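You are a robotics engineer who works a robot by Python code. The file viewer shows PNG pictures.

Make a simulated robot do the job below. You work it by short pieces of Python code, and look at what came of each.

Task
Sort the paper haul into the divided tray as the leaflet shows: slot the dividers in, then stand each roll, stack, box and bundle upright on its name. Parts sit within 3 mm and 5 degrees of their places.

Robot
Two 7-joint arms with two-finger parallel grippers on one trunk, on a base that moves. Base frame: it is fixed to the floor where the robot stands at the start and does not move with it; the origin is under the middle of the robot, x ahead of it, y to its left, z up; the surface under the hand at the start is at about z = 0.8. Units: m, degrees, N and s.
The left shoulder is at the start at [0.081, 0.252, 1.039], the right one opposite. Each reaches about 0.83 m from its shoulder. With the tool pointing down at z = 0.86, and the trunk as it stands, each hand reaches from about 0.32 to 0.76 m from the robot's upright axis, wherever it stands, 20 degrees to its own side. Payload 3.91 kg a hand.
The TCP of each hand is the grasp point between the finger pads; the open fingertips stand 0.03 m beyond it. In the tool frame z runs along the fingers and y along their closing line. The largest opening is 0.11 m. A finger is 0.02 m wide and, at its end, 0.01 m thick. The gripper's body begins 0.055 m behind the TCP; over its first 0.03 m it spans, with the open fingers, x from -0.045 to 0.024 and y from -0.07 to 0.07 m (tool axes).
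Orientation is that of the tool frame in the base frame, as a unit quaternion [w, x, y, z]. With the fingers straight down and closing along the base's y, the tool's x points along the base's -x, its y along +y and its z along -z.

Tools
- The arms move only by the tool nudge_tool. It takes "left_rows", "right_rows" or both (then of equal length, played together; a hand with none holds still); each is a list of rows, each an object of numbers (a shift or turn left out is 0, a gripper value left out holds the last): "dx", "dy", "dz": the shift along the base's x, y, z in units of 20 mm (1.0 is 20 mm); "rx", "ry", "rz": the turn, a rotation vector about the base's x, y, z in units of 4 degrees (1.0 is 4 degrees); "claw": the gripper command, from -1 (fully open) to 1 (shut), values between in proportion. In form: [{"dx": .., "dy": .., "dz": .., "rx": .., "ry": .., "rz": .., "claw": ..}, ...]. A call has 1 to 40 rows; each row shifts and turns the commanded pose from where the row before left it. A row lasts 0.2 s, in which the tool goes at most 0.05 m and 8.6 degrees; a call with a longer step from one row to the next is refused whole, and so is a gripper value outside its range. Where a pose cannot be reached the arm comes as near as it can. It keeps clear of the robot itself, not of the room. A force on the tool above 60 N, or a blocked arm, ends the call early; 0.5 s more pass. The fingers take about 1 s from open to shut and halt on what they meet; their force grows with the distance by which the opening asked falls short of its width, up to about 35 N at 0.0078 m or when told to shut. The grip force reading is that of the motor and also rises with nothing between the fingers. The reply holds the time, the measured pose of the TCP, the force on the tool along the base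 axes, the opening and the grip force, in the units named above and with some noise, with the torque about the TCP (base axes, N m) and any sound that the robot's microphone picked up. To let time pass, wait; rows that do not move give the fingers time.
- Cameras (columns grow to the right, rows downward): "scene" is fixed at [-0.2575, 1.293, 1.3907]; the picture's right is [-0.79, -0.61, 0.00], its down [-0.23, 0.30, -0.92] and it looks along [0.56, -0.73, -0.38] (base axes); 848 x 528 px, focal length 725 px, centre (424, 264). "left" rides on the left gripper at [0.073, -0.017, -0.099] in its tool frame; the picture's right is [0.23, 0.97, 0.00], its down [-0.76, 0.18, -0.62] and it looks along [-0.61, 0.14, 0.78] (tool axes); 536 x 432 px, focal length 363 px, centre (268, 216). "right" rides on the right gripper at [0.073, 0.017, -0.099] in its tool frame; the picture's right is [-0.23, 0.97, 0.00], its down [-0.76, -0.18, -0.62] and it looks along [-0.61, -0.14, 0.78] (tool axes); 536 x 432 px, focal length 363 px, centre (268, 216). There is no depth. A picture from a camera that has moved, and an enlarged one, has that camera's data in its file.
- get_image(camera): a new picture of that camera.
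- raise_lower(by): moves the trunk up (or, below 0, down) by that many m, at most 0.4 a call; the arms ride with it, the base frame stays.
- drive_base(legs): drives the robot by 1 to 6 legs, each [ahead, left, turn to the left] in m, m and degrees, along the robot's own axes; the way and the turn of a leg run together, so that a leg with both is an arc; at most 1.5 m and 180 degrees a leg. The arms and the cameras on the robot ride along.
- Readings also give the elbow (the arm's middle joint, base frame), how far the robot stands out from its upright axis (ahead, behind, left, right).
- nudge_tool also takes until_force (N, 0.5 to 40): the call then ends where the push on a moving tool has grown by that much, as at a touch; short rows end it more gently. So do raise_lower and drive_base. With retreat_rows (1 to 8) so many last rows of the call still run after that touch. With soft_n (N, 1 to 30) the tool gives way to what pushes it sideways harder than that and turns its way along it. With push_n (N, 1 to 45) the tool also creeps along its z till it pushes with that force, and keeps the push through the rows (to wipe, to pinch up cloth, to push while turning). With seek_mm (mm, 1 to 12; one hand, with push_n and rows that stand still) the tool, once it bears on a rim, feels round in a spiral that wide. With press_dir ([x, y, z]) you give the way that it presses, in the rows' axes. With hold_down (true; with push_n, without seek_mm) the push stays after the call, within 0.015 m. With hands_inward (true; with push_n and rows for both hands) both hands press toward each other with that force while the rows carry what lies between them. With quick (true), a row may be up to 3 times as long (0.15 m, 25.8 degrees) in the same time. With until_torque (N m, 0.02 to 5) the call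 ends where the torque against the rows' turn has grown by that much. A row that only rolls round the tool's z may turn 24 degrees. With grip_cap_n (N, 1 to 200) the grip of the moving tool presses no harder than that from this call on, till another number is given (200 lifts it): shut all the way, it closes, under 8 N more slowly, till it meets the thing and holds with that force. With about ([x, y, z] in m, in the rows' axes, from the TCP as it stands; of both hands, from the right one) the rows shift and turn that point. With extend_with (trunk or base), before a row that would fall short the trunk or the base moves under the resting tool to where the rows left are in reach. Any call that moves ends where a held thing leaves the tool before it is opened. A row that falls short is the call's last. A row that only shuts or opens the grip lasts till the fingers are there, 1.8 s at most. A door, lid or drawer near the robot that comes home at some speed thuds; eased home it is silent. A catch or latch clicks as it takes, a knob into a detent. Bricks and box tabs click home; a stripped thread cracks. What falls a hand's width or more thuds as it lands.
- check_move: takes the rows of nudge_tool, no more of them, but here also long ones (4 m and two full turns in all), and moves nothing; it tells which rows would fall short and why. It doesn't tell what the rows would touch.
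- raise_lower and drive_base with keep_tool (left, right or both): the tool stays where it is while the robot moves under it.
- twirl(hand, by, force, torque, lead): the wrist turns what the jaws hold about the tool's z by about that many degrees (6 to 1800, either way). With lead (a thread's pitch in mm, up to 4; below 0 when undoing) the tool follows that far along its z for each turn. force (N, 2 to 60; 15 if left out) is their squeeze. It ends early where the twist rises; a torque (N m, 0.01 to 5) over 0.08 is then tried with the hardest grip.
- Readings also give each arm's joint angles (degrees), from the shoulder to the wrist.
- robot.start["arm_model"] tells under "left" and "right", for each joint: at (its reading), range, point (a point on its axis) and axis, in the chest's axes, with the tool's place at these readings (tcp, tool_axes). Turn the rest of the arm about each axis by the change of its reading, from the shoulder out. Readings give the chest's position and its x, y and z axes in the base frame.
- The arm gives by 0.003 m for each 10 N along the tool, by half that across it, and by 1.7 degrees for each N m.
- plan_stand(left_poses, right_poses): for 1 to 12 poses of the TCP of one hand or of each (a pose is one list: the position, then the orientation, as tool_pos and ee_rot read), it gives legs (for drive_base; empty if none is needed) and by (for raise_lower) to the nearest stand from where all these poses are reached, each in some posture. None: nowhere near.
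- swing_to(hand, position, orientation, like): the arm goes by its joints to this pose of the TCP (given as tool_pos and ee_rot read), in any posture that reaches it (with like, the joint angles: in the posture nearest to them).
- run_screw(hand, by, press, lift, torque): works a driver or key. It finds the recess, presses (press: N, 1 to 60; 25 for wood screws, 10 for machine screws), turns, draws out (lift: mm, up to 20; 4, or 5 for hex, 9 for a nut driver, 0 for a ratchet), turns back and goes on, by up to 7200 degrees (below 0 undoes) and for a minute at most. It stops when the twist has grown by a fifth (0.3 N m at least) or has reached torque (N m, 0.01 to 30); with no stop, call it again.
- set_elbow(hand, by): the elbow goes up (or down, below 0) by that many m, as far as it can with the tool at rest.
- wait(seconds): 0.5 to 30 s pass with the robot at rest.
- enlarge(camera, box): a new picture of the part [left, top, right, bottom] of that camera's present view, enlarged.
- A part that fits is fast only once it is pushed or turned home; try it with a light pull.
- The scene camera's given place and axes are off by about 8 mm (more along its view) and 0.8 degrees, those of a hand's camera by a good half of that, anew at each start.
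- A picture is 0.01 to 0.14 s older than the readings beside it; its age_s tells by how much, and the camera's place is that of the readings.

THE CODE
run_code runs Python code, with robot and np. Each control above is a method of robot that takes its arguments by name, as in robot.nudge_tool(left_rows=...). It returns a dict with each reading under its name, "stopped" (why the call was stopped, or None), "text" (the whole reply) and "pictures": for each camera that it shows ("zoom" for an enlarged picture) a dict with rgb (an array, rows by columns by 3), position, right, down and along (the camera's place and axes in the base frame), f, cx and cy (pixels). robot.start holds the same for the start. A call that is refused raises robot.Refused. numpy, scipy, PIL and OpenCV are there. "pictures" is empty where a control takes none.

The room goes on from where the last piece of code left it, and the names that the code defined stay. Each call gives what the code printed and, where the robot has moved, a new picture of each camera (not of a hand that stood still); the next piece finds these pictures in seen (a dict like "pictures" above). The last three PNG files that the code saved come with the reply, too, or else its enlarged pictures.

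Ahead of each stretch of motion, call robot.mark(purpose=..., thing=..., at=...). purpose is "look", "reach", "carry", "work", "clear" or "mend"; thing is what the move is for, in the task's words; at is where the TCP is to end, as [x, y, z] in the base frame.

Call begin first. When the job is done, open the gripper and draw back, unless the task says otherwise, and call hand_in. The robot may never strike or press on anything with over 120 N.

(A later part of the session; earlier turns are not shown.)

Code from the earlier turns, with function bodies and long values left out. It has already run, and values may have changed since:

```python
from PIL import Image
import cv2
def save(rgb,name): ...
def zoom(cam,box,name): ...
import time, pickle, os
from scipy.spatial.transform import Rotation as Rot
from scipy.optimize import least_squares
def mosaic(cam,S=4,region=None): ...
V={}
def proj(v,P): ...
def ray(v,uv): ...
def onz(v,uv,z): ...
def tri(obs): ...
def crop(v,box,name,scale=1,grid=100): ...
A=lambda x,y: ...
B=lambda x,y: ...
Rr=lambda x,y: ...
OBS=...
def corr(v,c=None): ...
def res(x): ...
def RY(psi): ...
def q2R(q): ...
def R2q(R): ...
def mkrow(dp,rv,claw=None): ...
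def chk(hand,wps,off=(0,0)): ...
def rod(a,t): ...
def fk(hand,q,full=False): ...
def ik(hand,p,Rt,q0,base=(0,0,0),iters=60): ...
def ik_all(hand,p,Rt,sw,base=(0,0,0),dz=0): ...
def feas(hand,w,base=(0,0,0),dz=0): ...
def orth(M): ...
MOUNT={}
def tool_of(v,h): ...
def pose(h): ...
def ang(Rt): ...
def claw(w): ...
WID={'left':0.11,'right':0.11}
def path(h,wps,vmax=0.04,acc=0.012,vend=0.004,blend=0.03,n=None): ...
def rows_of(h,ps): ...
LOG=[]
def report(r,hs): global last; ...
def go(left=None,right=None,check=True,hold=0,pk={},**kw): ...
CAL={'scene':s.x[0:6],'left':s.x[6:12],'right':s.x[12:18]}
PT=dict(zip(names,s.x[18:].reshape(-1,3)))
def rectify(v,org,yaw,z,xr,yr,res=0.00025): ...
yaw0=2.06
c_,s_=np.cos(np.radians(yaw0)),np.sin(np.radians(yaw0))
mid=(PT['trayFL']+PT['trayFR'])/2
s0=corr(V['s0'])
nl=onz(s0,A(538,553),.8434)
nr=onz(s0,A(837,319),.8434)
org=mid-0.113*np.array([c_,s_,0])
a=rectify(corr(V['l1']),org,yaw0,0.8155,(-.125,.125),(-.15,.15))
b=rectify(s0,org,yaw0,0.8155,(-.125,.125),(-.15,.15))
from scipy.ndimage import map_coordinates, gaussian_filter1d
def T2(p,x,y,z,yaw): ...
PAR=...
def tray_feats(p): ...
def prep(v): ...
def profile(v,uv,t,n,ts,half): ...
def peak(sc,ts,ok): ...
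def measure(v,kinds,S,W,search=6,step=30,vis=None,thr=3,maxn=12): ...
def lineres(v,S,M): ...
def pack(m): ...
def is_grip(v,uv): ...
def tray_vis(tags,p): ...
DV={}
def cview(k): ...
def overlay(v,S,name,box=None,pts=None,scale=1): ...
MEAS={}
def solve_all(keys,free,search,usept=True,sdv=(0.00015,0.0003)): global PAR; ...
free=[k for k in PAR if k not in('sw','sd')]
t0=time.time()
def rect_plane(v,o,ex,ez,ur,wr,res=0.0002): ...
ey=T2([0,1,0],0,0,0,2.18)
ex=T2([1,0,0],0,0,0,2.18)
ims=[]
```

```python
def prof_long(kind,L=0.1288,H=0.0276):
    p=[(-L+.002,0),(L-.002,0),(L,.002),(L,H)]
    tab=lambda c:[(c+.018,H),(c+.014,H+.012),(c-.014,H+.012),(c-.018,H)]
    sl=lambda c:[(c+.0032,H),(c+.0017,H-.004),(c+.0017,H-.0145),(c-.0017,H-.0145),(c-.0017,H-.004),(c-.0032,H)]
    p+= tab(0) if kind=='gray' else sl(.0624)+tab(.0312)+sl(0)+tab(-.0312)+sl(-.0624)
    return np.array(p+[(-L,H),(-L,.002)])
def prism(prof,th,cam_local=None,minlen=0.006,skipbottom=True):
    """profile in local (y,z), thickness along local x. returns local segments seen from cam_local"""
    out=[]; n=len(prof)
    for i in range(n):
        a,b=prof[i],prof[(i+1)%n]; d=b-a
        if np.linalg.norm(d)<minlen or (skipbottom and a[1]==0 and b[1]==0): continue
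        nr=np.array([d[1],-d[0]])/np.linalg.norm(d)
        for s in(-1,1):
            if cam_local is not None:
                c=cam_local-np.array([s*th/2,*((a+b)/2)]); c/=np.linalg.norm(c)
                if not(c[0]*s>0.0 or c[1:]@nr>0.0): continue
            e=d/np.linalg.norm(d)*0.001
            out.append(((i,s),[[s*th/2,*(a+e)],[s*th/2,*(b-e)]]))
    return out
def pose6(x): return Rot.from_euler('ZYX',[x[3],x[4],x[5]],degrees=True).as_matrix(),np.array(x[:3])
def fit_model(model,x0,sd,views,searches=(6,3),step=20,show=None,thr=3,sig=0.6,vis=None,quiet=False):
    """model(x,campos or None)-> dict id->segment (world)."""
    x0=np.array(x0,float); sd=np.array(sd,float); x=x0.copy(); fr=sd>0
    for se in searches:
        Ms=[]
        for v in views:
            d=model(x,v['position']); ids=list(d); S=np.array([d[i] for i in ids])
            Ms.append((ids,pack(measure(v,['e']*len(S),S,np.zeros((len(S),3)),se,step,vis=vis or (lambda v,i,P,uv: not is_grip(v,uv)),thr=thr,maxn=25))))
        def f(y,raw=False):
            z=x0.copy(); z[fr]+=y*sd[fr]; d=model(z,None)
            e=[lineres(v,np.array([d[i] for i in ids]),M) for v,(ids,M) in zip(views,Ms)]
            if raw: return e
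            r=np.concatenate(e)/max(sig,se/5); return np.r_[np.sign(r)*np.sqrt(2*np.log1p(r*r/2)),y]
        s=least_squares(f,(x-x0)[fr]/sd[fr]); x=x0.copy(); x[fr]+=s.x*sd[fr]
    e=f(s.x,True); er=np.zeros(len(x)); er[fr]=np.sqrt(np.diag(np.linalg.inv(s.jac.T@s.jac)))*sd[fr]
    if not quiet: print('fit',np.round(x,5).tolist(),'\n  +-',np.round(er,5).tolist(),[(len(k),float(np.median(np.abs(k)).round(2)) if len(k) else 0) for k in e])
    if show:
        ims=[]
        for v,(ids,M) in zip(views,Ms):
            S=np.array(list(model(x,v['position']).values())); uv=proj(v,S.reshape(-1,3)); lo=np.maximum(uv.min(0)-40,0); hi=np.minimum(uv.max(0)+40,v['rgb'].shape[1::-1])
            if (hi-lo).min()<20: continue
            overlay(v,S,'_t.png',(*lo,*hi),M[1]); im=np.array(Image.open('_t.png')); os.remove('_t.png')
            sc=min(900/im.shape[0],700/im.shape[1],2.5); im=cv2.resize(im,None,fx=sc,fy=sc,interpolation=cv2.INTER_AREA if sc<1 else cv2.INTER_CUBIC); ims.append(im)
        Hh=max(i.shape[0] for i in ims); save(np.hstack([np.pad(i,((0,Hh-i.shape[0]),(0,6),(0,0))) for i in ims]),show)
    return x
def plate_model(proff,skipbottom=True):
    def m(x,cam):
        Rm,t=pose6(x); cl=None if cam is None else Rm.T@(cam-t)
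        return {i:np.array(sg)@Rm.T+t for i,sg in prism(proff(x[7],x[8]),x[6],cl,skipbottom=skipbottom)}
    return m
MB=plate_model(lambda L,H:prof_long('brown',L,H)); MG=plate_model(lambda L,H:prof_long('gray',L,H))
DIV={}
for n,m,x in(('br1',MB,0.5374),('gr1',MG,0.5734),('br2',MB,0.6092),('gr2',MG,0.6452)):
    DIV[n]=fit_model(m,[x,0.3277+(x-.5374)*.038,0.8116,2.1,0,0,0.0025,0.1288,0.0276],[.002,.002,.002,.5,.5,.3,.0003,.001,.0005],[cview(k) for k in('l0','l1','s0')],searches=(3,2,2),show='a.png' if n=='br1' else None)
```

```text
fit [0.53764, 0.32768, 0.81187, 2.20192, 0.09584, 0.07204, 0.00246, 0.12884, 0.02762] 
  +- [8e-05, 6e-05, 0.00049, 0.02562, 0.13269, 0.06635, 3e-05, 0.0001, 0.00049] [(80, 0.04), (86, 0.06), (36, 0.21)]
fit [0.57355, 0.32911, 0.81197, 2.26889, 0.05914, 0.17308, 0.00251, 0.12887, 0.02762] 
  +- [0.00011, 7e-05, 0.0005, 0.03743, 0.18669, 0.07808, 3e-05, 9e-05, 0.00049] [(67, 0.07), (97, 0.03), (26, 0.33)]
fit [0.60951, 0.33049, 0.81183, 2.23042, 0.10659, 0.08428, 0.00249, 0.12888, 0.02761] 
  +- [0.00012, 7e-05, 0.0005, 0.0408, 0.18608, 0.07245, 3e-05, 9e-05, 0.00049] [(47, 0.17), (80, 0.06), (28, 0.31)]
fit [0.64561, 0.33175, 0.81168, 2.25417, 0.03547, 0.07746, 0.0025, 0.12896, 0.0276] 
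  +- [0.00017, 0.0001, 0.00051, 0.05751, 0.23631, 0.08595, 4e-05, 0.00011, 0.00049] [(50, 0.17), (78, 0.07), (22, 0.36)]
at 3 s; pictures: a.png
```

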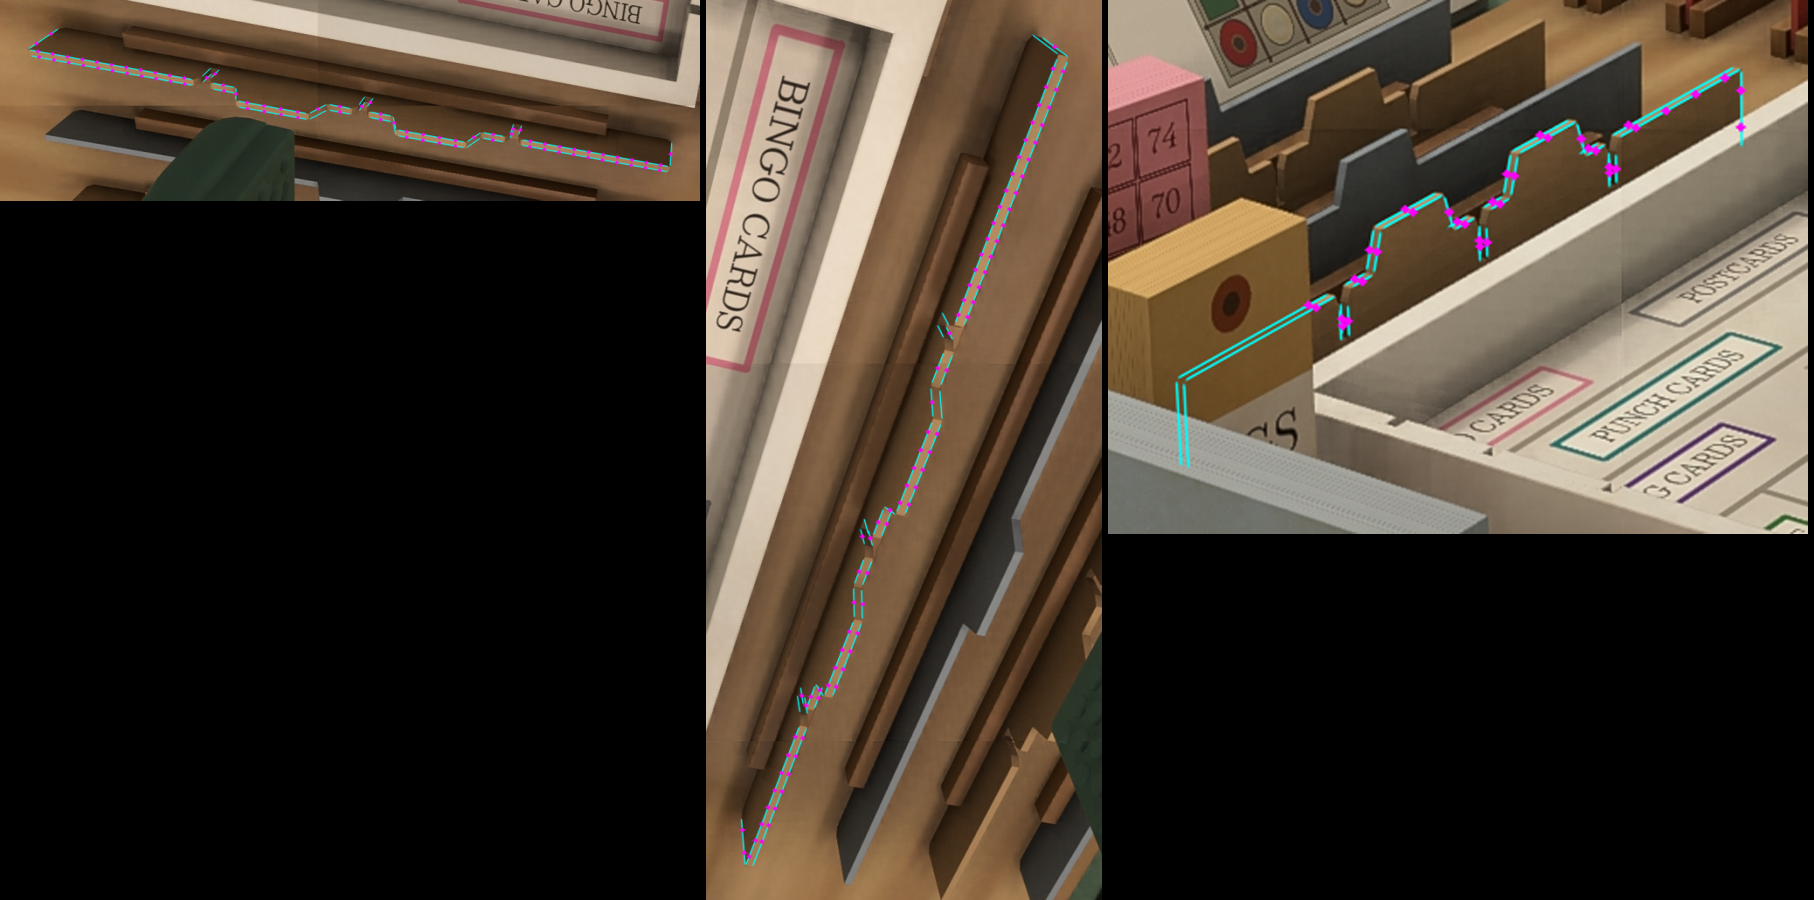

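```python
r=go(left=[(0.5376,0.3277,0.935,-87.8,0.02),(0.5376,0.3277,0.895)])
V['l2']=mosaic('left',4,[0,0,536,320]); prep(V['l2'])
solve_all(['s0','l0','l1','l2'],free,8); 
x=fit_model(MB,DIV['br1'],[.001,.001,.001,.2,.2,.1,0,0,0],[cview('l2')],searches=(8,3))
overlay(cview('l2'),np.r_[tray_feats(PAR)[1],list(MB(x,cview('l2')['position']).values())],'a.png',(0,0,2144,1300),scale=0.7)
```

```text
t=5.5 left cam-tool [0.5376 0.3274 0.8937] [  0.07  -0.26 -87.97] | read [0.5381, 0.3266, 0.8941] [ -0.08  -0.24 -87.89] | cmd [0.5376 0.3277 0.895 ] [  0.    0.  -87.8]
   F [0.0, -0.6, -0.6] T [0.02, -0.01, -0.04] w 0.0196 g 0.0 q [-16.5, 134.4, 40.4, 98.3, 115.2, -69.3, -51.7] stop=None
   >> left joints allow a turn about the tool's z of : [120.0, -230.0]
s0 196 med 0.07 p90 0.28
l0 154 med 0.06 p90 0.22
l1 358 med 0.06 p90 0.31
l2 23 med 0.05 p90 0.21
scene [ 3.2294  5.4304  1.988  -3.9736 -5.9964 12.6488] +- [2.16 2.05 1.63 0.56 1.74 0.84]
left [ 0.7116 -0.9522 -2.3831  8.5128  3.5075 -4.2314] +- [0.3  1.33 1.65 0.67 1.11 1.61]
right [ 3.0962  0.079  -0.8556  1.2424  5.0151 -2.3946] +- [1.86 2.02 1.92 4.45 4.62 3.14]
{'tx': (np.float64(0.39436), np.float64(0.00025)), 'ty': (np.float64(0.32195), np.float64(0.00022)), 'tz': (np.float64(0.81728), np.float64(0.00213)), 'tyaw': (np.float64(2.38961), np.float64(0.1059)), 'H': (np.float64(0.02772), np.float64(6e-05)), 'iX': (np.float64(0.10398), np.float64(0.00012)), 'iY': (np.float64(0.12495), np.float64(0.00014)), 'wall': (np.float64(0.00918), np.float64(4e-05)), 'L1': (np.float64(-0.04818), np.float64(7e-05)), 'L2': (np.float64(0.00888), np.float64(6e-05)), 'L3': (np.float64(0.0449), np.float64(7e-05)), 'L4': (np.float64(0.07492), np.float64(0.0001)), 'cY': (np.float64(0.06252), np.float64(8e-05)), 'r1': (np.float64(-0.07672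), np.float64(0.0001)), 'r2': (np.float64(-0.01967), np.float64(4e-05)), 'r3': (np.float64(0.03022), np.float64(5e-05)), 'r4': (np.float64(0.0599), np.float64(8e-05)), 'r5': (np.float64(0.08992), np.float64(0.00011)), 'c1': (np.float64(0.0945), np.float64(0.00011)), 'c2': (np.float64(0.03128), np.float64(5e-05)), 'lw': (np.float64(0.02302), np.float64(4e-05)), 'lh': (np.float64(0.01501), np.float64(3e-05)), 'bw': (np.float64(0.04102), np.float64(6e-05)), 'bh': (np.float64(0.008), np.float64(2e-05)), 'tw': (np.float64(0.02199), np.float64(7e-05)), 'yplay': (np.float64(0.07747), np.float64(0.00014)), 'yflash': (np.float64(-0.04603), np.float64(9e-05)), 'ypunch': (np.float64(0.02947), np.float64(8e-05)), 'ytags': (np.float64(-0.0951), np.float64(0.00014)), 'ybingo': (np.float64(0.0755), np.float64(0.00012)), 'ypost': (np.float64(-0.0491), np.float64(9e-05))}
{'l0': [-0.01, 0.03, -0.04, -0.02, 0.11, -0.4], 'l1': [0.06, -0.1, 0.03, 0.09, -0.1, 0.47], 'l2': [-0.06, 0.08, 0.01, -0.05, -0.01, -0.08], 'r0': [0.01, 0.0, -0.0, 0.0, 0.01, -0.01]}
fit [0.53673, 0.32821, 0.81171, 2.30143, -0.0905, 0.0657, 0.00246, 0.12884, 0.02762] 
  +- [0.00014, 0.00057, 0.00081, 0.04255, 0.13741, 0.09971, 0.0, 0.0, 0.0] [(38, 0.27)]
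at 6 s; pictures: scene, left, a.png
```

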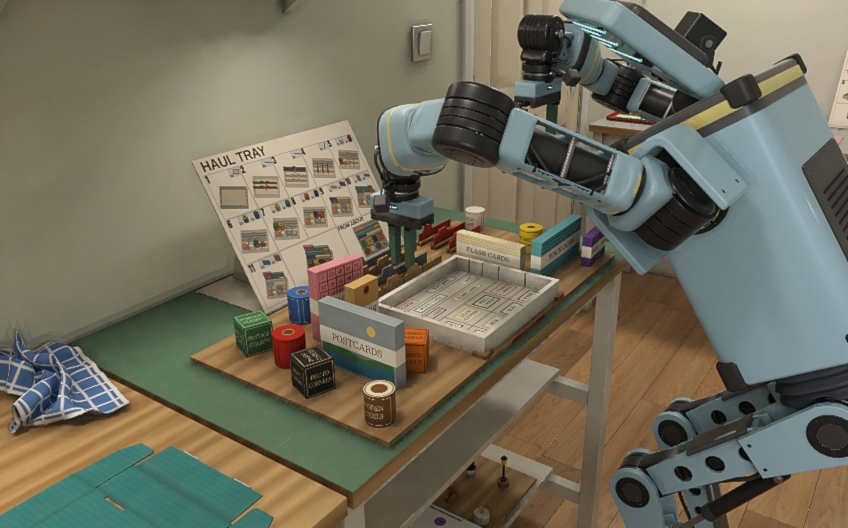

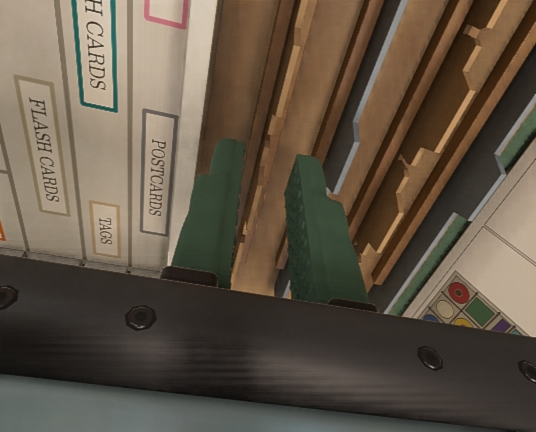

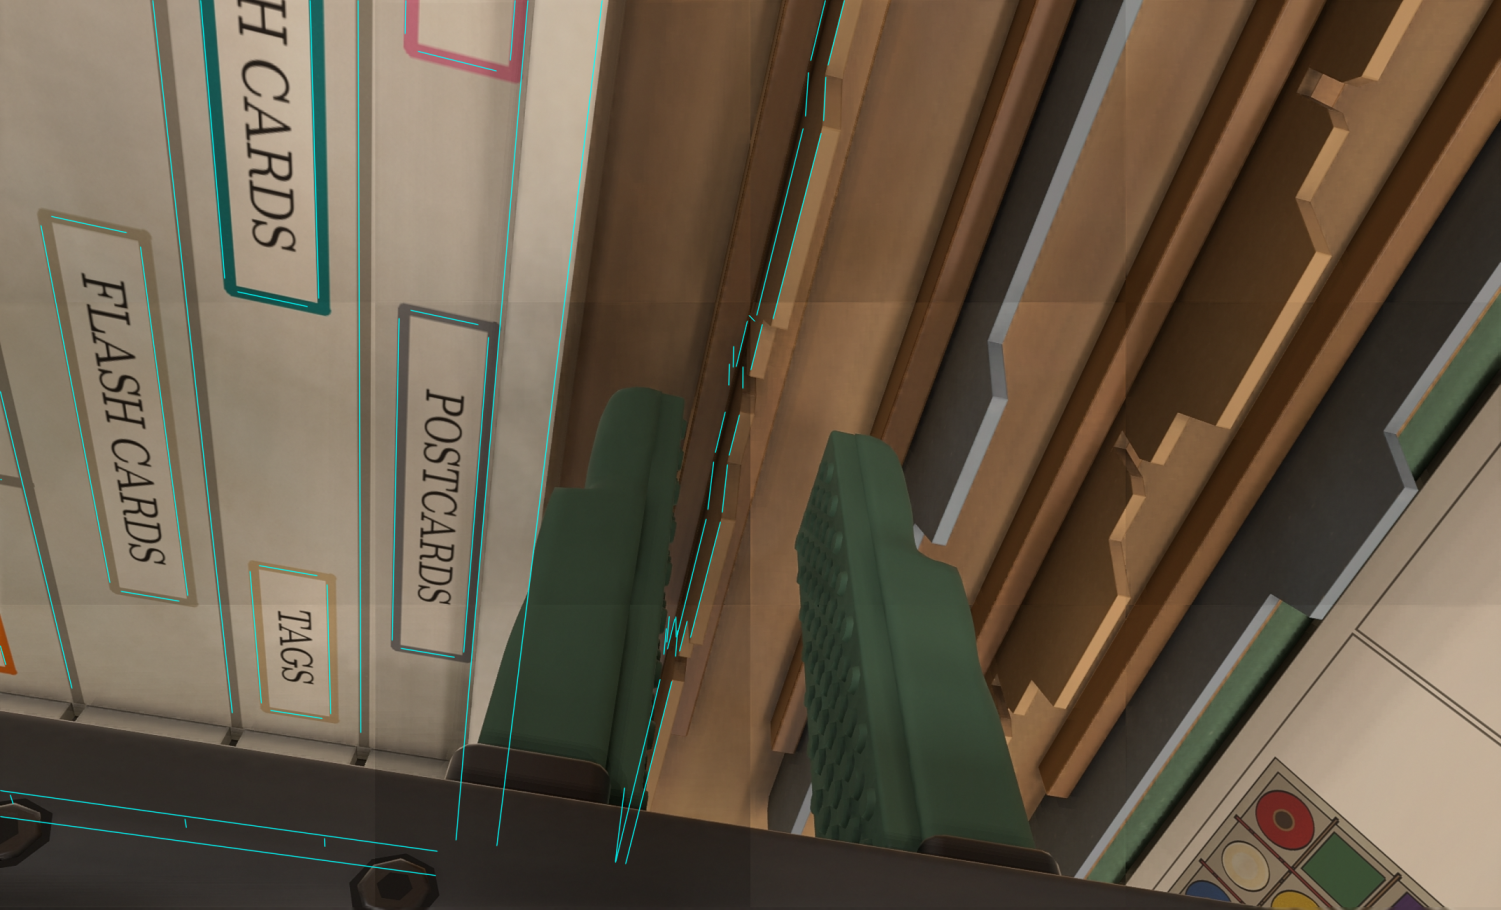

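```python
def track(k,searches=(25,8,4),sd=(0.003,0.01),quiet=False,use=None):
    """camera pose of view k from the tray's lines"""
    kinds,S,W,tags=tray_feats(PAR); d=DV.get(k,np.zeros(6)).copy(); base=corr(V[k]); sd=np.repeat(sd,3); vis0=tray_vis(tags,PAR)
    for se in searches:
        vis=lambda v,i,P,uv:(use is None or tags[i] in use) and (se<10 or tags[i]!='slot') and vis0(v,i,P,uv)
        M=pack(measure(corr(base,d),kinds,S,W,se,vis=vis,thr=2))
        def f(y):
            r=lineres(corr(base,y*sd),S,M)/max(0.5,se/5); return np.r_[np.sign(r)*np.sqrt(2*np.log1p(r*r/2)),y]
        s=least_squares(f,d/sd); d=s.x*sd
    e=lineres(corr(base,d),S,M); DV[k]=d; MEAS[k]=M
    if not quiet: print('track',k,len(e),'med',np.median(np.abs(e)).round(2),'p80',np.percentile(np.abs(e),80).round(2),'d',(d*1000).round(2),'+-',(np.sqrt(np.diag(np.linalg.inv(s.jac.T@s.jac)))*sd*1000).round(2))
solve_all(['s0','l0','l1'],free,0)
DV['l2']=np.zeros(6); track('l2')
solve_all(['s0','l0','l1','l2'],free,0,sdv=(0.0003,0.001))
```

```text
s0 196 med 0.07 p90 0.28
l0 154 med 0.06 p90 0.22
l1 358 med 0.06 p90 0.31
scene [-0.9854  5.1143  4.0731 -3.9502 -2.4419 14.0824] +- [3.25 2.11 3.33 0.56 2.7  1.21]
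left [ 1.0037 -1.0732 -2.1463  8.1575  0.8916 -1.2313] +- [0.4  1.33 1.66 0.7  1.93 2.37]
right [ 2.7655 -0.5198 -1.43    2.7648  4.5528 -0.3996] +- [2.01 2.05 1.95 4.53 4.73 3.35]
{'tx': (np.float64(0.39401), np.float64(0.00035)), 'ty': (np.float64(0.32218), np.float64(0.00035)), 'tz': (np.float64(0.81783), np.float64(0.0023)), 'tyaw': (np.float64(2.16543), np.float64(0.16998)), 'H': (np.float64(0.02767), np.float64(0.0001)), 'iX': (np.float64(0.10377), np.float64(0.00031)), 'iY': (np.float64(0.12474), np.float64(0.00034)), 'wall': (np.float64(0.00916), np.float64(5e-05)), 'L1': (np.float64(-0.04809), np.float64(0.00015)), 'L2': (np.float64(0.00886), np.float64(6e-05)), 'L3': (np.float64(0.04481), np.float64(0.00015)), 'L4': (np.float64(0.07478), np.float64(0.00023)), 'cY': (np.float64(0.06241), np.float64(0.00018)), 'r1': (np.float64(-0.07656), np.float64(0.00023)), 'r2': (np.float64(-0.01963), np.float64(7e-05)), 'r3': (np.float64(0.03016), np.float64(0.0001)), 'r4': (np.float64(0.05978), np.float64(0.00019)), 'r5': (np.float64(0.08975), np.float64(0.00027)), 'c1': (np.float64(0.09434), np.float64(0.00027)), 'c2': (np.float64(0.03122), np.float64(0.0001)), 'lw': (np.float64(0.02299), np.float64(7e-05)), 'lh': (np.float64(0.01498), np.float64(5e-05)), 'bw': (np.float64(0.04095), np.float64(0.00012)), 'bh': (np.float64(0.00799), np.float64(3e-05)), 'tw': (np.float64(0.02196), np.float64(0.00012)), 'yplay': (np.float64(0.07734), np.float64(0.00024)), 'yflash': (np.float64(-0.04599), np.float64(0.0002)), 'ypunch': (np.float64(0.02941), np.float64(0.00013)), 'ytags': (np.float64(-0.09493), np.float64(0.00028)), 'ybingo': (np.float64(0.07535), np.float64(0.00023)), 'ypost': (np.float64(-0.049), np.float64(0.00017))}
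{'l0': [-0.01, 0.01, -0.03, 0.0, 0.12, -0.39], 'l1': [0.01, -0.01, 0.02, 0.02, -0.12, 0.39], 'r0': [0.01, -0.0, -0.0, 0.01, 0.01, -0.0]}
track l2 114 med 0.09 p80 0.16 d [-1.5   0.35 -0.27  0.18  0.14 -0.77] +- [0.17 0.27 0.2  0.92 0.95 1.07]
s0 196 med 0.07 p90 0.3
l0 154 med 0.04 p90 0.12
l1 358 med 0.06 p90 0.32
l2 114 med 0.07 p90 0.16
scene [ 2.2974  5.4836  1.5231 -3.8948 -5.4365 12.8958] +- [2.78 2.07 2.21 0.56 2.21 1.03]
left [ 0.5864 -0.7439 -2.3606  8.3115  3.4619 -3.7073] +- [0.47 1.36 1.67 0.86 1.63 2.03]
right [ 2.7348  0.2565 -0.7512  0.9571  4.3923 -1.8253] +- [1.91 2.05 1.94 4.51 4.67 3.31]
{'tx': (np.float64(0.39474), np.float64(0.00042)), 'ty': (np.float64(0.32174), np.float64(0.00043)), 'tz': (np.float64(0.81708), np.float64(0.00217)), 'tyaw': (np.float64(2.35524), np.float64(0.13776)), 'H': (np.float64(0.02774), np.float64(7e-05)), 'iX': (np.float64(0.10408), np.float64(0.00018)), 'iY': (np.float64(0.1251), np.float64(0.00021)), 'wall': (np.float64(0.00913), np.float64(4e-05)), 'L1': (np.float64(-0.04822), np.float64(0.0001)), 'L2': (np.float64(0.00888), np.float64(5e-05)), 'L3': (np.float64(0.04492), np.float64(9e-05)), 'L4': (np.float64(0.075), np.float64(0.00013)), 'cY': (np.float64(0.06257), np.float64(0.00011)), 'r1': (np.float64(-0.07677), np.float64(0.00014)), 'r2': (np.float64(-0.01969), np.float64(5e-05)), 'r3': (np.float64(0.03023), np.float64(6e-05)), 'r4': (np.float64(0.05996), np.float64(0.00011)), 'r5': (np.float64(0.09001), np.float64(0.00016)), 'c1': (np.float64(0.09457), np.float64(0.00017)), 'c2': (np.float64(0.0313), np.float64(6e-05)), 'lw': (np.float64(0.02304), np.float64(5e-05)), 'lh': (np.float64(0.01502), np.float64(3e-05)), 'bw': (np.float64(0.04106), np.float64(7e-05)), 'bh': (np.float64(0.00801), np.float64(2e-05)), 'tw': (np.float64(0.02202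), np.float64(7e-05)), 'yplay': (np.float64(0.07753), np.float64(0.00017)), 'yflash': (np.float64(-0.04612), np.float64(0.0001)), 'ypunch': (np.float64(0.02946), np.float64(9e-05)), 'ytags': (np.float64(-0.09523), np.float64(0.00018)), 'ybingo': (np.float64(0.07555), np.float64(0.00015)), 'ypost': (np.float64(-0.04918), np.float64(0.00012))}
{'l0': [-0.02, 0.04, -0.1, -0.21, -0.18, -0.7], 'l1': [0.32, -0.07, 0.0, 0.15, 0.32, 1.03], 'l2': [-0.29, 0.02, 0.07, 0.3, -0.05, -0.43], 'r0': [0.03, 0.0, -0.01, 0.03, 0.12, -0.05]}
at 6 s; pictures: none, as the robot has not moved
```

```python
RD={'l0':robot.start,'l1':LOG[0][3],'l2':LOG[1][3]}
for k in RD:
    p,Rt=tool_of(V[k],'left'); rd=RD[k]
    cp=np.array(rd['chest position']); cr=np.array(rd['chest axes']).T; P,T=fk('left',rd['left_joint angles'])
    q=corr(corr(V[k]),DV[k]); Rc=np.stack([q['right'],q['down'],q['along']],1)
    print(k,'cam',p,ang(Rt).round(2),'read',rd['left_tool_pos'],ang(q2R(rd['left_ee_rot'])).round(2),'fk',cp+cr@P,ang(orth(cr@T)).round(2))
Vsave={k:{a:V[k][a] for a in('position','right','down','along')} for k in V}; CALs=dict(CAL); DVs=dict(DV); PARs=dict(PAR)
for k in RD:
    rd=RD[k]; p0,Rt0=tool_of(V[k],'left'); V[k]['position']=np.array(rd['left_tool_pos'])+Rt0@MOUNT['left'][0]
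solve_all(['s0','l0','l1','l2'],['tx','ty','tz','tyaw'],0,sdv=(0.0003,0.001))
for k in V: V[k].update(Vsave[k])
CAL.update(CALs); DV.update(DVs); PAR.update(PARs)
```

```text
l0 cam [0.4177 0.4437 1.1561] [ 0.03  0.01 -0.04] read [0.4177, 0.4429, 1.156] [0.   0.   0.11] fk [0.4175 0.4414 1.1556] [-0.01  0.06 -0.02]
l1 cam [0.4493 0.4092 1.0589] [  0.14   0.15 -87.8 ] read [0.4511, 0.4088, 1.0583] [  0.16   0.17 -87.73] fk [0.4498 0.4072 1.0589] [  0.1    0.12 -87.82]
l2 cam [0.5376 0.3274 0.8937] [  0.07  -0.26 -87.97] read [0.5381, 0.3266, 0.8941] [ -0.08  -0.24 -87.89] fk [0.5376 0.3253 0.8941] [  0.02  -0.34 -87.86]
s0 196 med 0.07 p90 0.31
l0 154 med 0.04 p90 0.12
l1 358 med 0.06 p90 0.32
l2 114 med 0.1 p90 0.22
scene [-0.8725  5.1798  2.9005 -3.9103 -2.667  14.089 ] +- [2.74 2.03 1.16 0.52 2.19 0.99]
left [ 0.1573 -0.2919 -1.7579  8.3688  1.5738 -1.1701] +- [0.42 1.35 1.67 0.75 1.6  1.96]
right [ 1.6337  0.136  -0.6406  1.3673  2.4772 -0.233 ] +- [1.89 2.04 1.94 4.49 4.65 3.3 ]
{'tx': (np.float64(0.3952), np.float64(0.00039)), 'ty': (np.float64(0.32059), np.float64(0.00041)), 'tz': (np.float64(0.81677), np.float64(0.0021)), 'tyaw': (np.float64(2.17512), np.float64(0.13528))}
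{'l0': [-0.01, 0.05, -0.09, -0.24, -0.15, -0.74], 'l1': [-0.05, 0.09, -0.33, 0.05, -0.25, 0.64], 'l2': [0.06, -0.14, 0.41, 0.43, 0.44, 0.06], 'r0': [0.02, 0.0, -0.01, 0.04, 0.07, -0.01]}
at 6 s; pictures: none, as the robot has not moved
```

```python
def toolv(v,h=None):
    """tool frame that goes with a corrected view"""
    h=h or v['cam']; c=CAL[h]; Rc=np.stack([v['right'],v['down'],v['along']],1)@Rot.from_rotvec(c[3:]).as_matrix().T
    p=v['position']-Rc@c[:3]; Rt=Rc@MOUNT[h][1].T; return p-Rt@MOUNT[h][0],Rt
def intool(v):
    p,Rt=toolv(v); q=dict(v); q['position']=Rt.T@(v['position']-p)
    for a in('right','down','along'): q[a]=Rt.T@v[a]
    return q
track('l2',(4,3))
v=cview('l2'); vt=intool(v)
for uv in[(684/.7,397/.7),(833/.7,432/.7),(796/.7,545/.7),(503,465),(1606,706),(1527,852),(503,645)]: print(uv,onz(vt,uv,0.03))
for n,m in(('br1',MB),('gr1',MG),('br2',MB),('gr2',MG)):
    DIV[n]=fit_model(m,DIV[n],[.002,.002,.002,.5,.3,.2,0,0,0],[cview(k) for k in('l0','l1','s0')],searches=(4,2),quiet=True)
    DIV[n]=fit_model(m,DIV[n],[.002,.002,.002,.5,.3,.2,0,0,0],[cview(k) for k in('l0','l1','l2','s0')],searches=(3,2))
p,Rt=toolv(v); print(p,ang(Rt),'divider in tool',Rt.T@(DIV['br1'][:3]-p))
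crop(V['l2'],[800,480,1450,950],'a.png',2,50)
```

```text
track l2 113 med 0.08 p80 0.12 d [-0.31  0.05  0.07  0.41  0.03 -0.32] +- [0.13 0.2  0.15 0.67 0.72 0.8 ]
(977.1428571428572, 567.1428571428572) [ 0.0097 -0.0108  0.03  ]
(1190.0, 617.1428571428572) [0.0093 0.0111 0.03  ]
(1137.142857142857, 778.5714285714287) [-0.0111  0.0111  0.03  ]
(503, 465) [ 0.0096 -0.0562  0.03  ]
(1606, 706) [0.0094 0.0567 0.03  ]
(1527, 852) [-0.0105  0.0568  0.03  ]
(503, 645) [-0.0101 -0.0562  0.03  ]
fit [0.53881, 0.3276, 0.81114, 2.31517, 0.06003, -0.07412, 0.00246, 0.12884, 0.02762] 
  +- [4e-05, 5e-05, 5e-05, 0.01341, 0.06469, 0.04395, 0.0, 0.0, 0.0] [(79, 0.04), (87, 0.08), (95, 0.27), (36, 0.26)]
fit [0.57508, 0.32878, 0.81067, 2.29089, 0.18797, -0.12442, 0.00251, 0.12887, 0.02762] 
  +- [7e-05, 7e-05, 0.00011, 0.02779, 0.08454, 0.06191, 0.0, 0.0, 0.0] [(67, 0.06), (95, 0.17), (52, 0.15), (20, 0.24)]
fit [0.61034, 0.33096, 0.81216, 2.4006, 0.31098, 0.12058, 0.00249, 0.12888, 0.02761] 
  +- [6e-05, 4e-05, 8e-05, 0.0306, 0.08467, 0.05337, 0.0, 0.0, 0.0] [(48, 0.63), (78, 0.35), (91, 0.27), (33, 0.87)]
fit [0.64621, 0.33256, 0.81248, 2.48522, -0.02056, 0.18878, 0.0025, 0.12896, 0.0276] 
  +- [8e-05, 6e-05, 0.00011, 0.04499, 0.10786, 0.06335, 0.0, 0.0, 0.0] [(50, 0.47), (78, 0.05), (77, 0.1), (26, 1.39)]
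[0.5373 0.3273 0.8936] [  0.093   -0.2402 -87.9559] divider in tool [0.0002 0.0011 0.0825]
at 6 s; pictures: a.png
```

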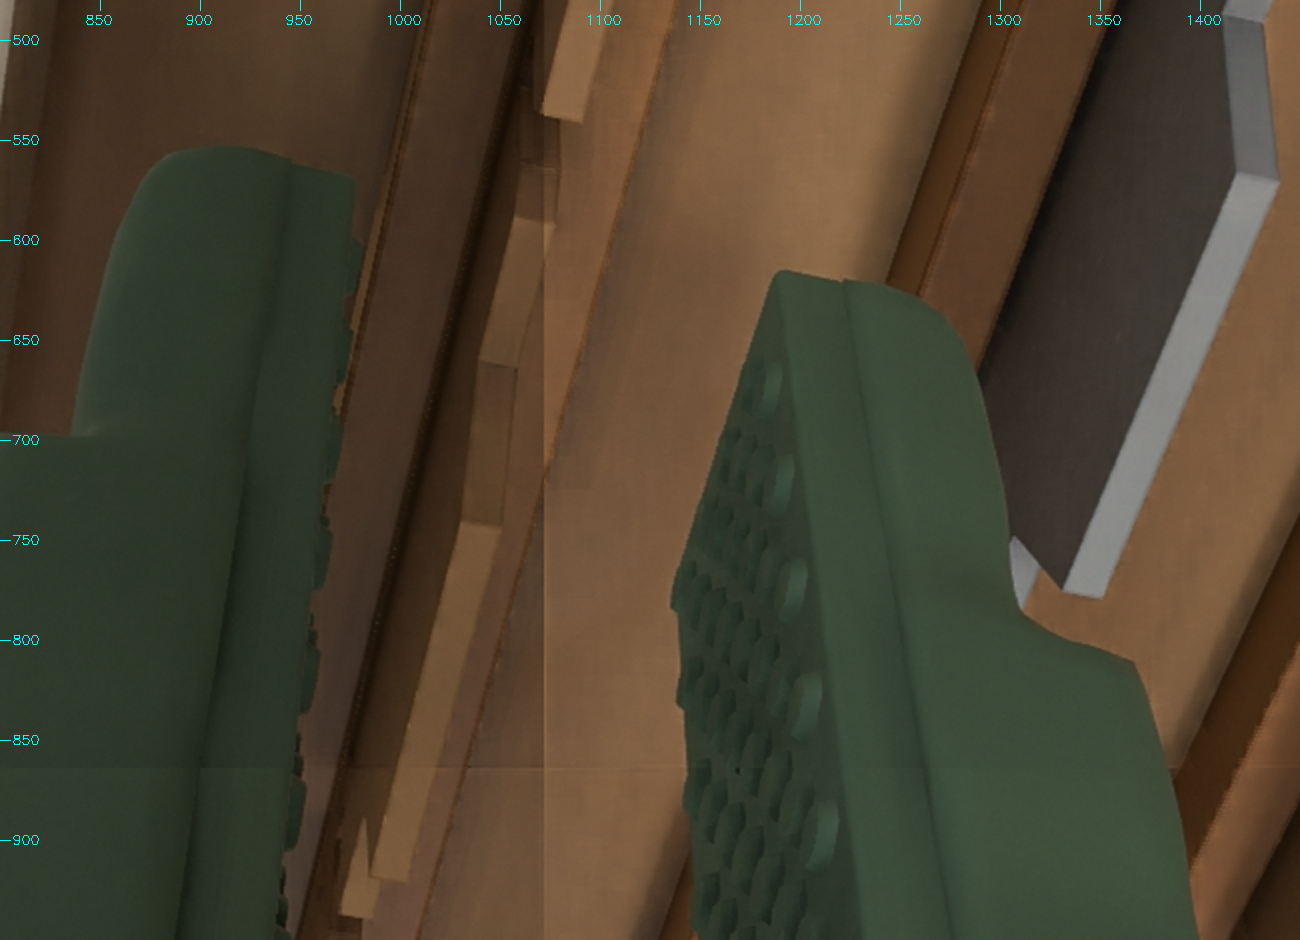

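```python
def grip(h,w,cap=None,n=1,**kw):
    k=dict(kw)
    if cap: k['grip_cap_n']=cap
    r=robot.nudge_tool(**{h+'_rows':[{'claw':claw(w)}]*n},**k); WID[h]=w; report(r,[h]); return r
def TW(p): return T2(p,PAR['tx'],PAR['ty'],PAR['tz'],PAR['tyaw'])
r=go(left=[(0.5389,0.3279,0.8542,-87.6,0.012)],pk=dict(vmax=0.015,acc=0.008,vend=0.003))
r=grip('left',0)
```

```text
t=7.1 left cam-tool [0.5398 0.3279 0.8531] [ -0.09  -0.03 -87.53] | read [0.5411, 0.3264, 0.8544] [  0.     0.   -87.41] | cmd [0.5389 0.3279 0.8542] [  0.    0.  -87.6]
   F [0.5, 0.3, -0.3] T [0.0, 0.02, 0.02] w 0.0118 g 0.1 q [-21.0, 135.0, 39.2, 98.1, 113.0, -64.8, -50.6] stop=None
   >> left joints allow a turn about the tool's z of : [120.0, -230.0]
t=7.7 left cam-tool [0.5394 0.3278 0.8531] [ -0.09   0.03 -87.55] | read [0.5408, 0.3264, 0.8543] [  0.     0.   -87.41] | cmd [0.5389 0.3279 0.8542] [  0.    0.  -87.6]
   F [-1.4, 0.3, 0.5] T [0.0, 0.02, -0.03] w 0.0017 g 34.9 q [-21.0, 135.0, 39.2, 98.1, 113.0, -64.8, -50.6] stop=None
   >> left joints allow a turn about the tool's z of : [120.0, -230.0]
at 8 s; pictures: scene, left
```

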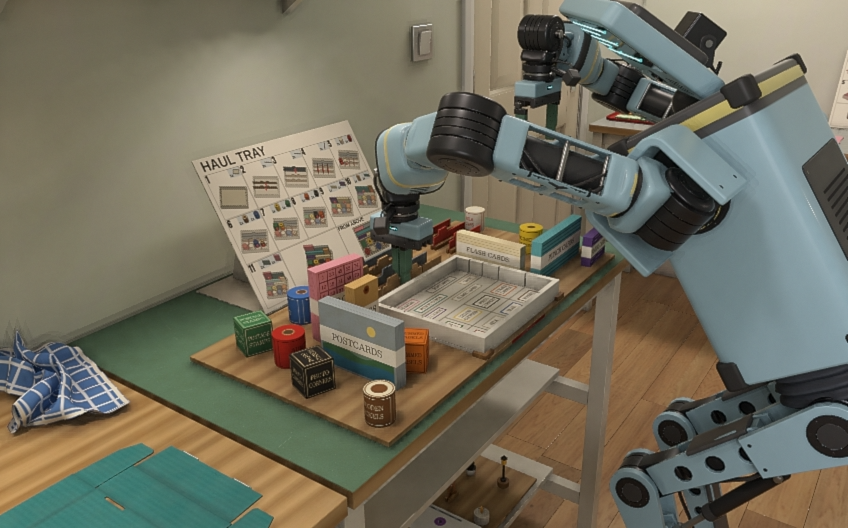

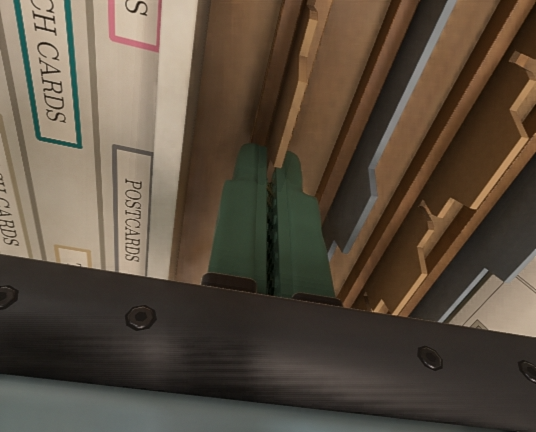

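```python
V['l3']=mosaic('left',4,[0,0,536,320]); prep(V['l3'])
t=TW([PAR['L1'],0,PAR['H']+0.004+0.042+0.001]); print(t)
robot.mark(purpose='carry',thing='first brown divider',at=[float(t[0]),float(t[1]),0.86])
r=go(left=[(0.5389,0.3279,0.908),(t[0],t[1],0.908,-87.65),(t[0],t[1],t[2])],pk=dict(blend=0.015,vmax=0.035,acc=0.008,vend=0.003))
V['l4']=mosaic('left',4,[0,0,536,320]); prep(V['l4']); track('l4'); track('l3')
V['s1']=mosaic('scene',4,[370,230,570,370]); prep(V['s1'])
crop(V['s1'],[1480,950,2280,1450],'b.png',1.7,0)
overlay(cview('l4'),tray_feats(PAR)[1],'a.png',(0,0,2144,1300),scale=0.7)
```

```text
[0.3466 0.3198 0.8918]
t=10.6 left cam-tool [0.348  0.3193 0.8917] [ -0.03  -0.1  -87.46] | read [0.3473, 0.3176, 0.8919] [ -0.08  -0.08 -87.41] | cmd [0.3466 0.3198 0.8918] [  0.     0.   -87.65]
   F [-0.7, -0.1, 0.0] T [-0.01, 0.0, 0.0] w 0.0017 g 35.1 q [7.7, 111.2, 28.8, 139.7, 103.4, -76.4, -29.5] stop=None
   >> left joints allow a turn about the tool's z of : [140.0, -220.0]
track l4 285 med 0.07 p80 0.15 d [-1.2  -0.32 -0.58  1.23 -1.09 -0.22] +- [0.07 0.07 0.03 0.32 0.3  0.2 ]
track l3 75 med 0.06 p80 0.18 d [-0.12  0.64 -0.21  3.35  0.83  0.18] +- [0.12 0.25 0.22 0.96 1.03 1.34]
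at 11 s; pictures: scene, left, b.png, a.png
```

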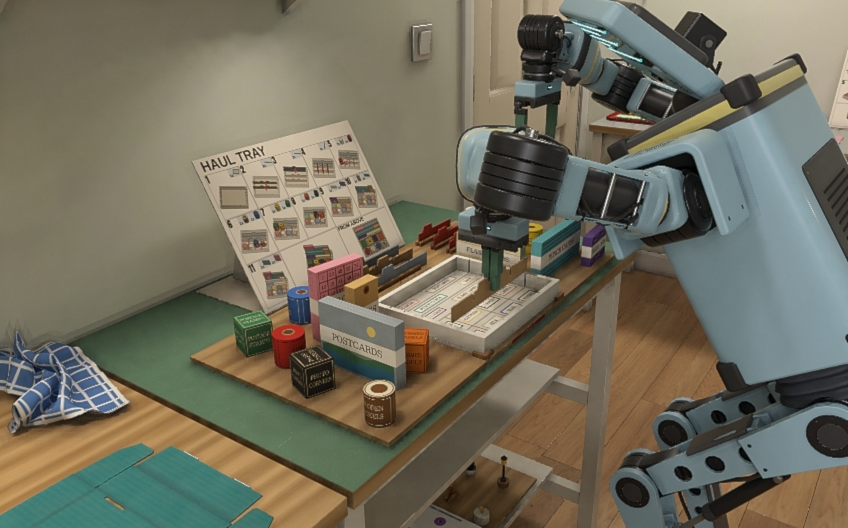

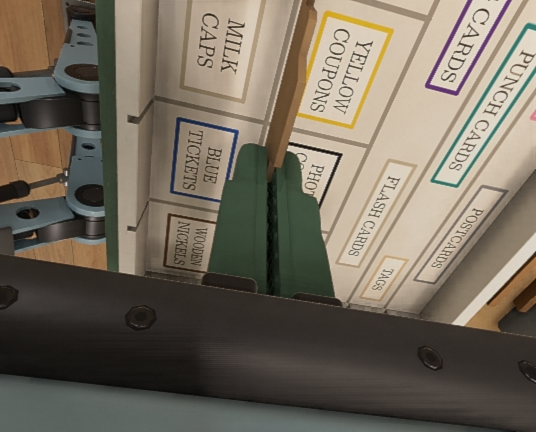

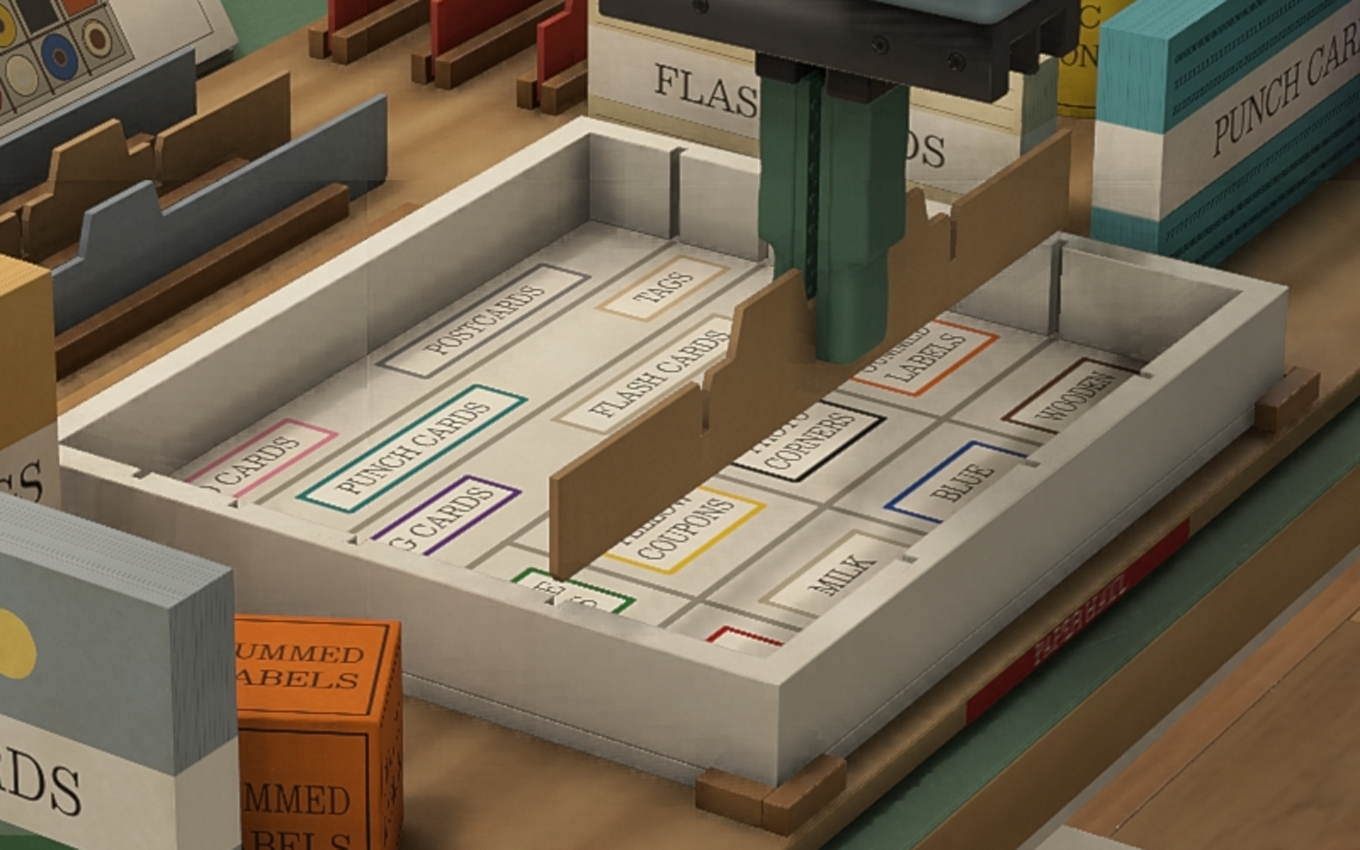

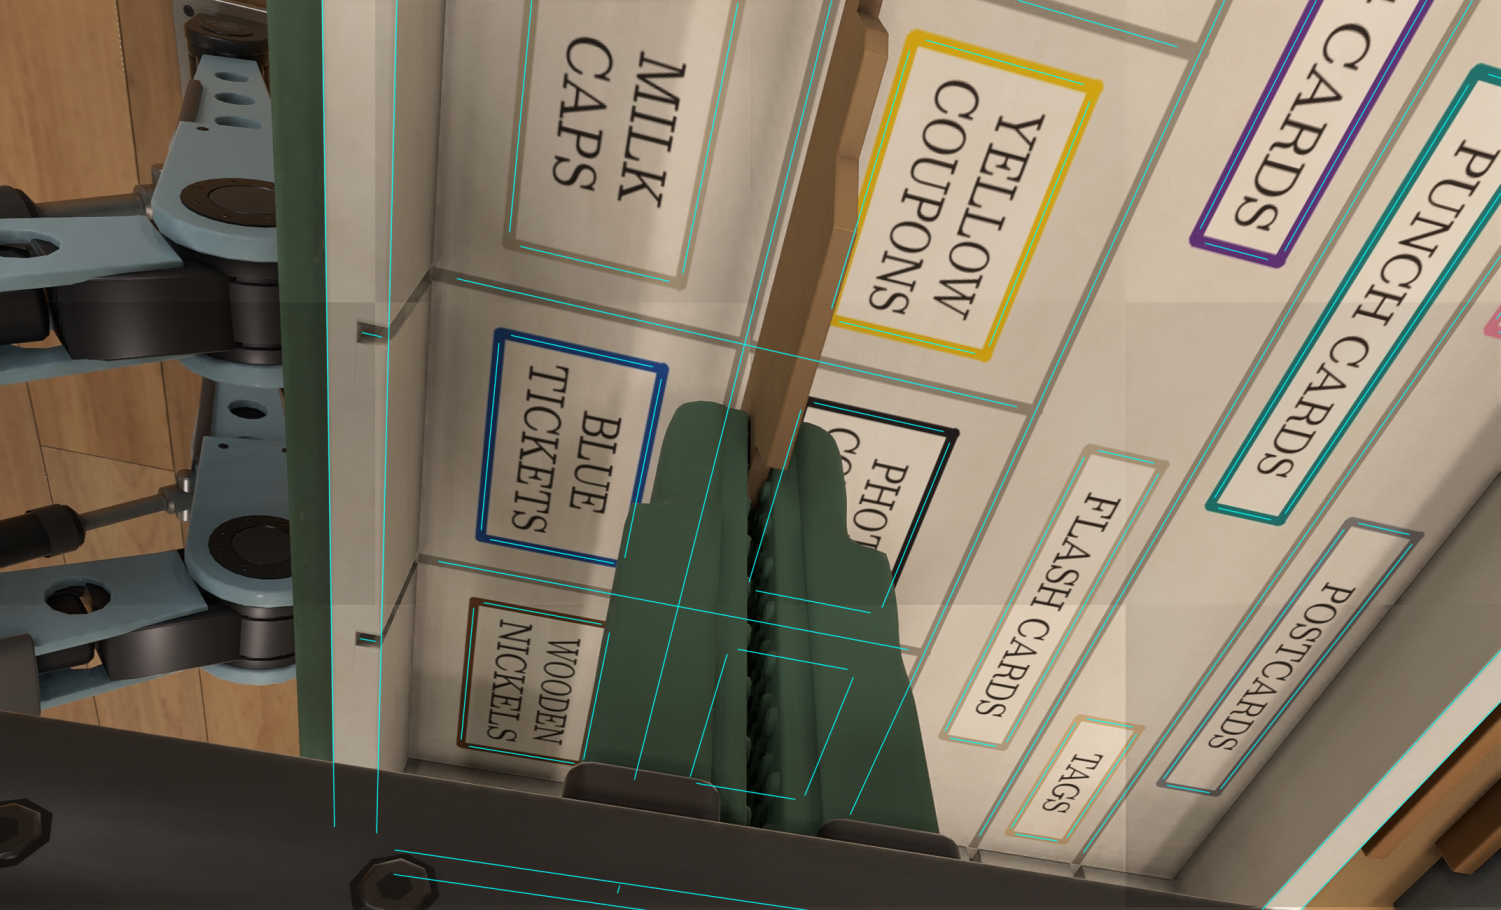

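```python
import io,contextlib
with contextlib.redirect_stdout(io.StringIO()) as b: solve_all(['s0','l0','l1','l2','l3','l4'],free,4,sdv=(0.0006,0.0008))
print(b.getvalue().replace('np.float64',''))
MBf=plate_model(lambda L,H:prof_long('brown',L,H),False); MGf=plate_model(lambda L,H:prof_long('gray',L,H),False)
def intray(P): return T2(np.asarray(P)-[PAR['tx'],PAR['ty'],PAR['tz']],0,0,0,-PAR['tyaw'])
def held_long(m,lk,sk,L,show='a.png',dz=0.042):
    v=cview(lk); p,Rt=toolv(v); a=ang(Rt); c=p+Rt@[0,0,dz]
    x=fit_model(m,[*c,a[2]+90,0,0,0.0025,0.12885,0.0276],[.001,.002,.002,.4,.5,.5,0,0,0],[v,cview(sk)],searches=(6,3,2),show=show)
    Rm,t=pose6(x); e=[intray(t+Rm@[0,s*0.1275,0])-[PAR[L],s*0.1275,PAR['H']] for s in(1,-1)]
    print('ends off slot mm: left',(e[0]*1000).round(2),'right',(e[1]*1000).round(2),'dyaw',round(x[3]-PAR['tyaw'],3),'in tool',(Rt.T@(t-p)*1000).round(2),'tool',p,a.round(2),'rel yaw',round(x[3]-a[2]-90,2))
    return x,e
x,e=held_long(MBf,'l4','s1','L1')
```

```text
s0 206 med 0.1 p90 0.37
l0 154 med 0.05 p90 0.15
l1 357 med 0.06 p90 0.27
l2 113 med 0.09 p90 0.16
l3 75 med 0.1 p90 0.21
l4 285 med 0.04 p90 0.18
scene [ 2.0466  5.139   2.653  -4.0737 -4.9818 12.5337] +- [2.63 2.06 2.46 0.53 2.11 0.96]
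left [ 0.0309 -0.505  -2.0628  9.2599  3.3613 -3.9029] +- [0.56 1.38 1.69 0.52 1.48 1.84]
right [ 2.6215  0.0968 -0.6987  1.2627  4.1969 -1.6647] +- [1.96 2.07 1.97 4.51 4.71 3.26]
{'tx': ((0.3947), (0.00054)), 'ty': ((0.32135), (0.00055)), 'tz': ((0.81712), (0.00217)), 'tyaw': ((2.35502), (0.12999)), 'H': ((0.02778), (6e-05)), 'iX': ((0.10397), (0.0002)), 'iY': ((0.12496), (0.00024)), 'wall': ((0.0091), (3e-05)), 'L1': ((-0.0482), (0.0001)), 'L2': ((0.00885), (4e-05)), 'L3': ((0.04485), (9e-05)), 'L4': ((0.0749), (0.00014)), 'cY': ((0.06252), (0.00012)), 'r1': ((-0.07671), (0.00015)), 'r2': ((-0.01968), (4e-05)), 'r3': ((0.03018), (6e-05)), 'r4': ((0.05987), (0.00012)), 'r5': ((0.08989), (0.00017)), 'c1': ((0.09446), (0.00018)), 'c2': ((0.03127), (6e-05)), 'lw': ((0.02302), (5e-05)), 'lh': ((0.015), (3e-05)), 'bw': ((0.04101), (8e-05)), 'bh': ((0.008), (2e-05)), 'tw': ((0.02198), (6e-05)), 'yplay': ((0.07746), (0.00016)), 'yflash': ((-0.04608), (0.0001)), 'ypunch': ((0.02942), (7e-05)), 'ytags': ((-0.09513), (0.00019)), 'ybingo': ((0.07547), (0.00015)), 'ypost': ((-0.04912), (0.00011))}
{'l0': [-0.09, -0.09, -0.01, -0.13, 0.18, -0.35], 'l1': [0.78, -0.06, 0.32, -0.64, 0.1, 1.01], 'l2': [-0.06, 0.08, 0.15, -0.37, 0.12, -0.09], 'l3': [0.16, 0.34, -0.06, 0.99, 0.54, -0.61], 'l4': [-0.78, -0.29, -0.47, 0.32, -0.88, -0.02], 'r0': [0.1, 0.0, -0.03, 0.02, 0.07, -0.03]}

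fit [0.3464, 0.31923, 0.85031, 2.57884, 0.16325, -0.02551, 0.0025, 0.12885, 0.0276] 
  +- [3e-05, 5e-05, 7e-05, 0.03087, 0.03727, 0.05494, 0.0, 0.0, 0.0] [(57, 0.24), (55, 0.21)]
ends off slot mm: left [-0.65 -0.14  5.36] right [ 0.35 -0.13  5.48] dyaw 0.224 in tool [-0.29 -0.64 41.53] tool [0.347  0.3196 0.8918] [ -0.02  -0.06 -87.49] rel yaw 0.06
at 11 s; pictures: a.png
```

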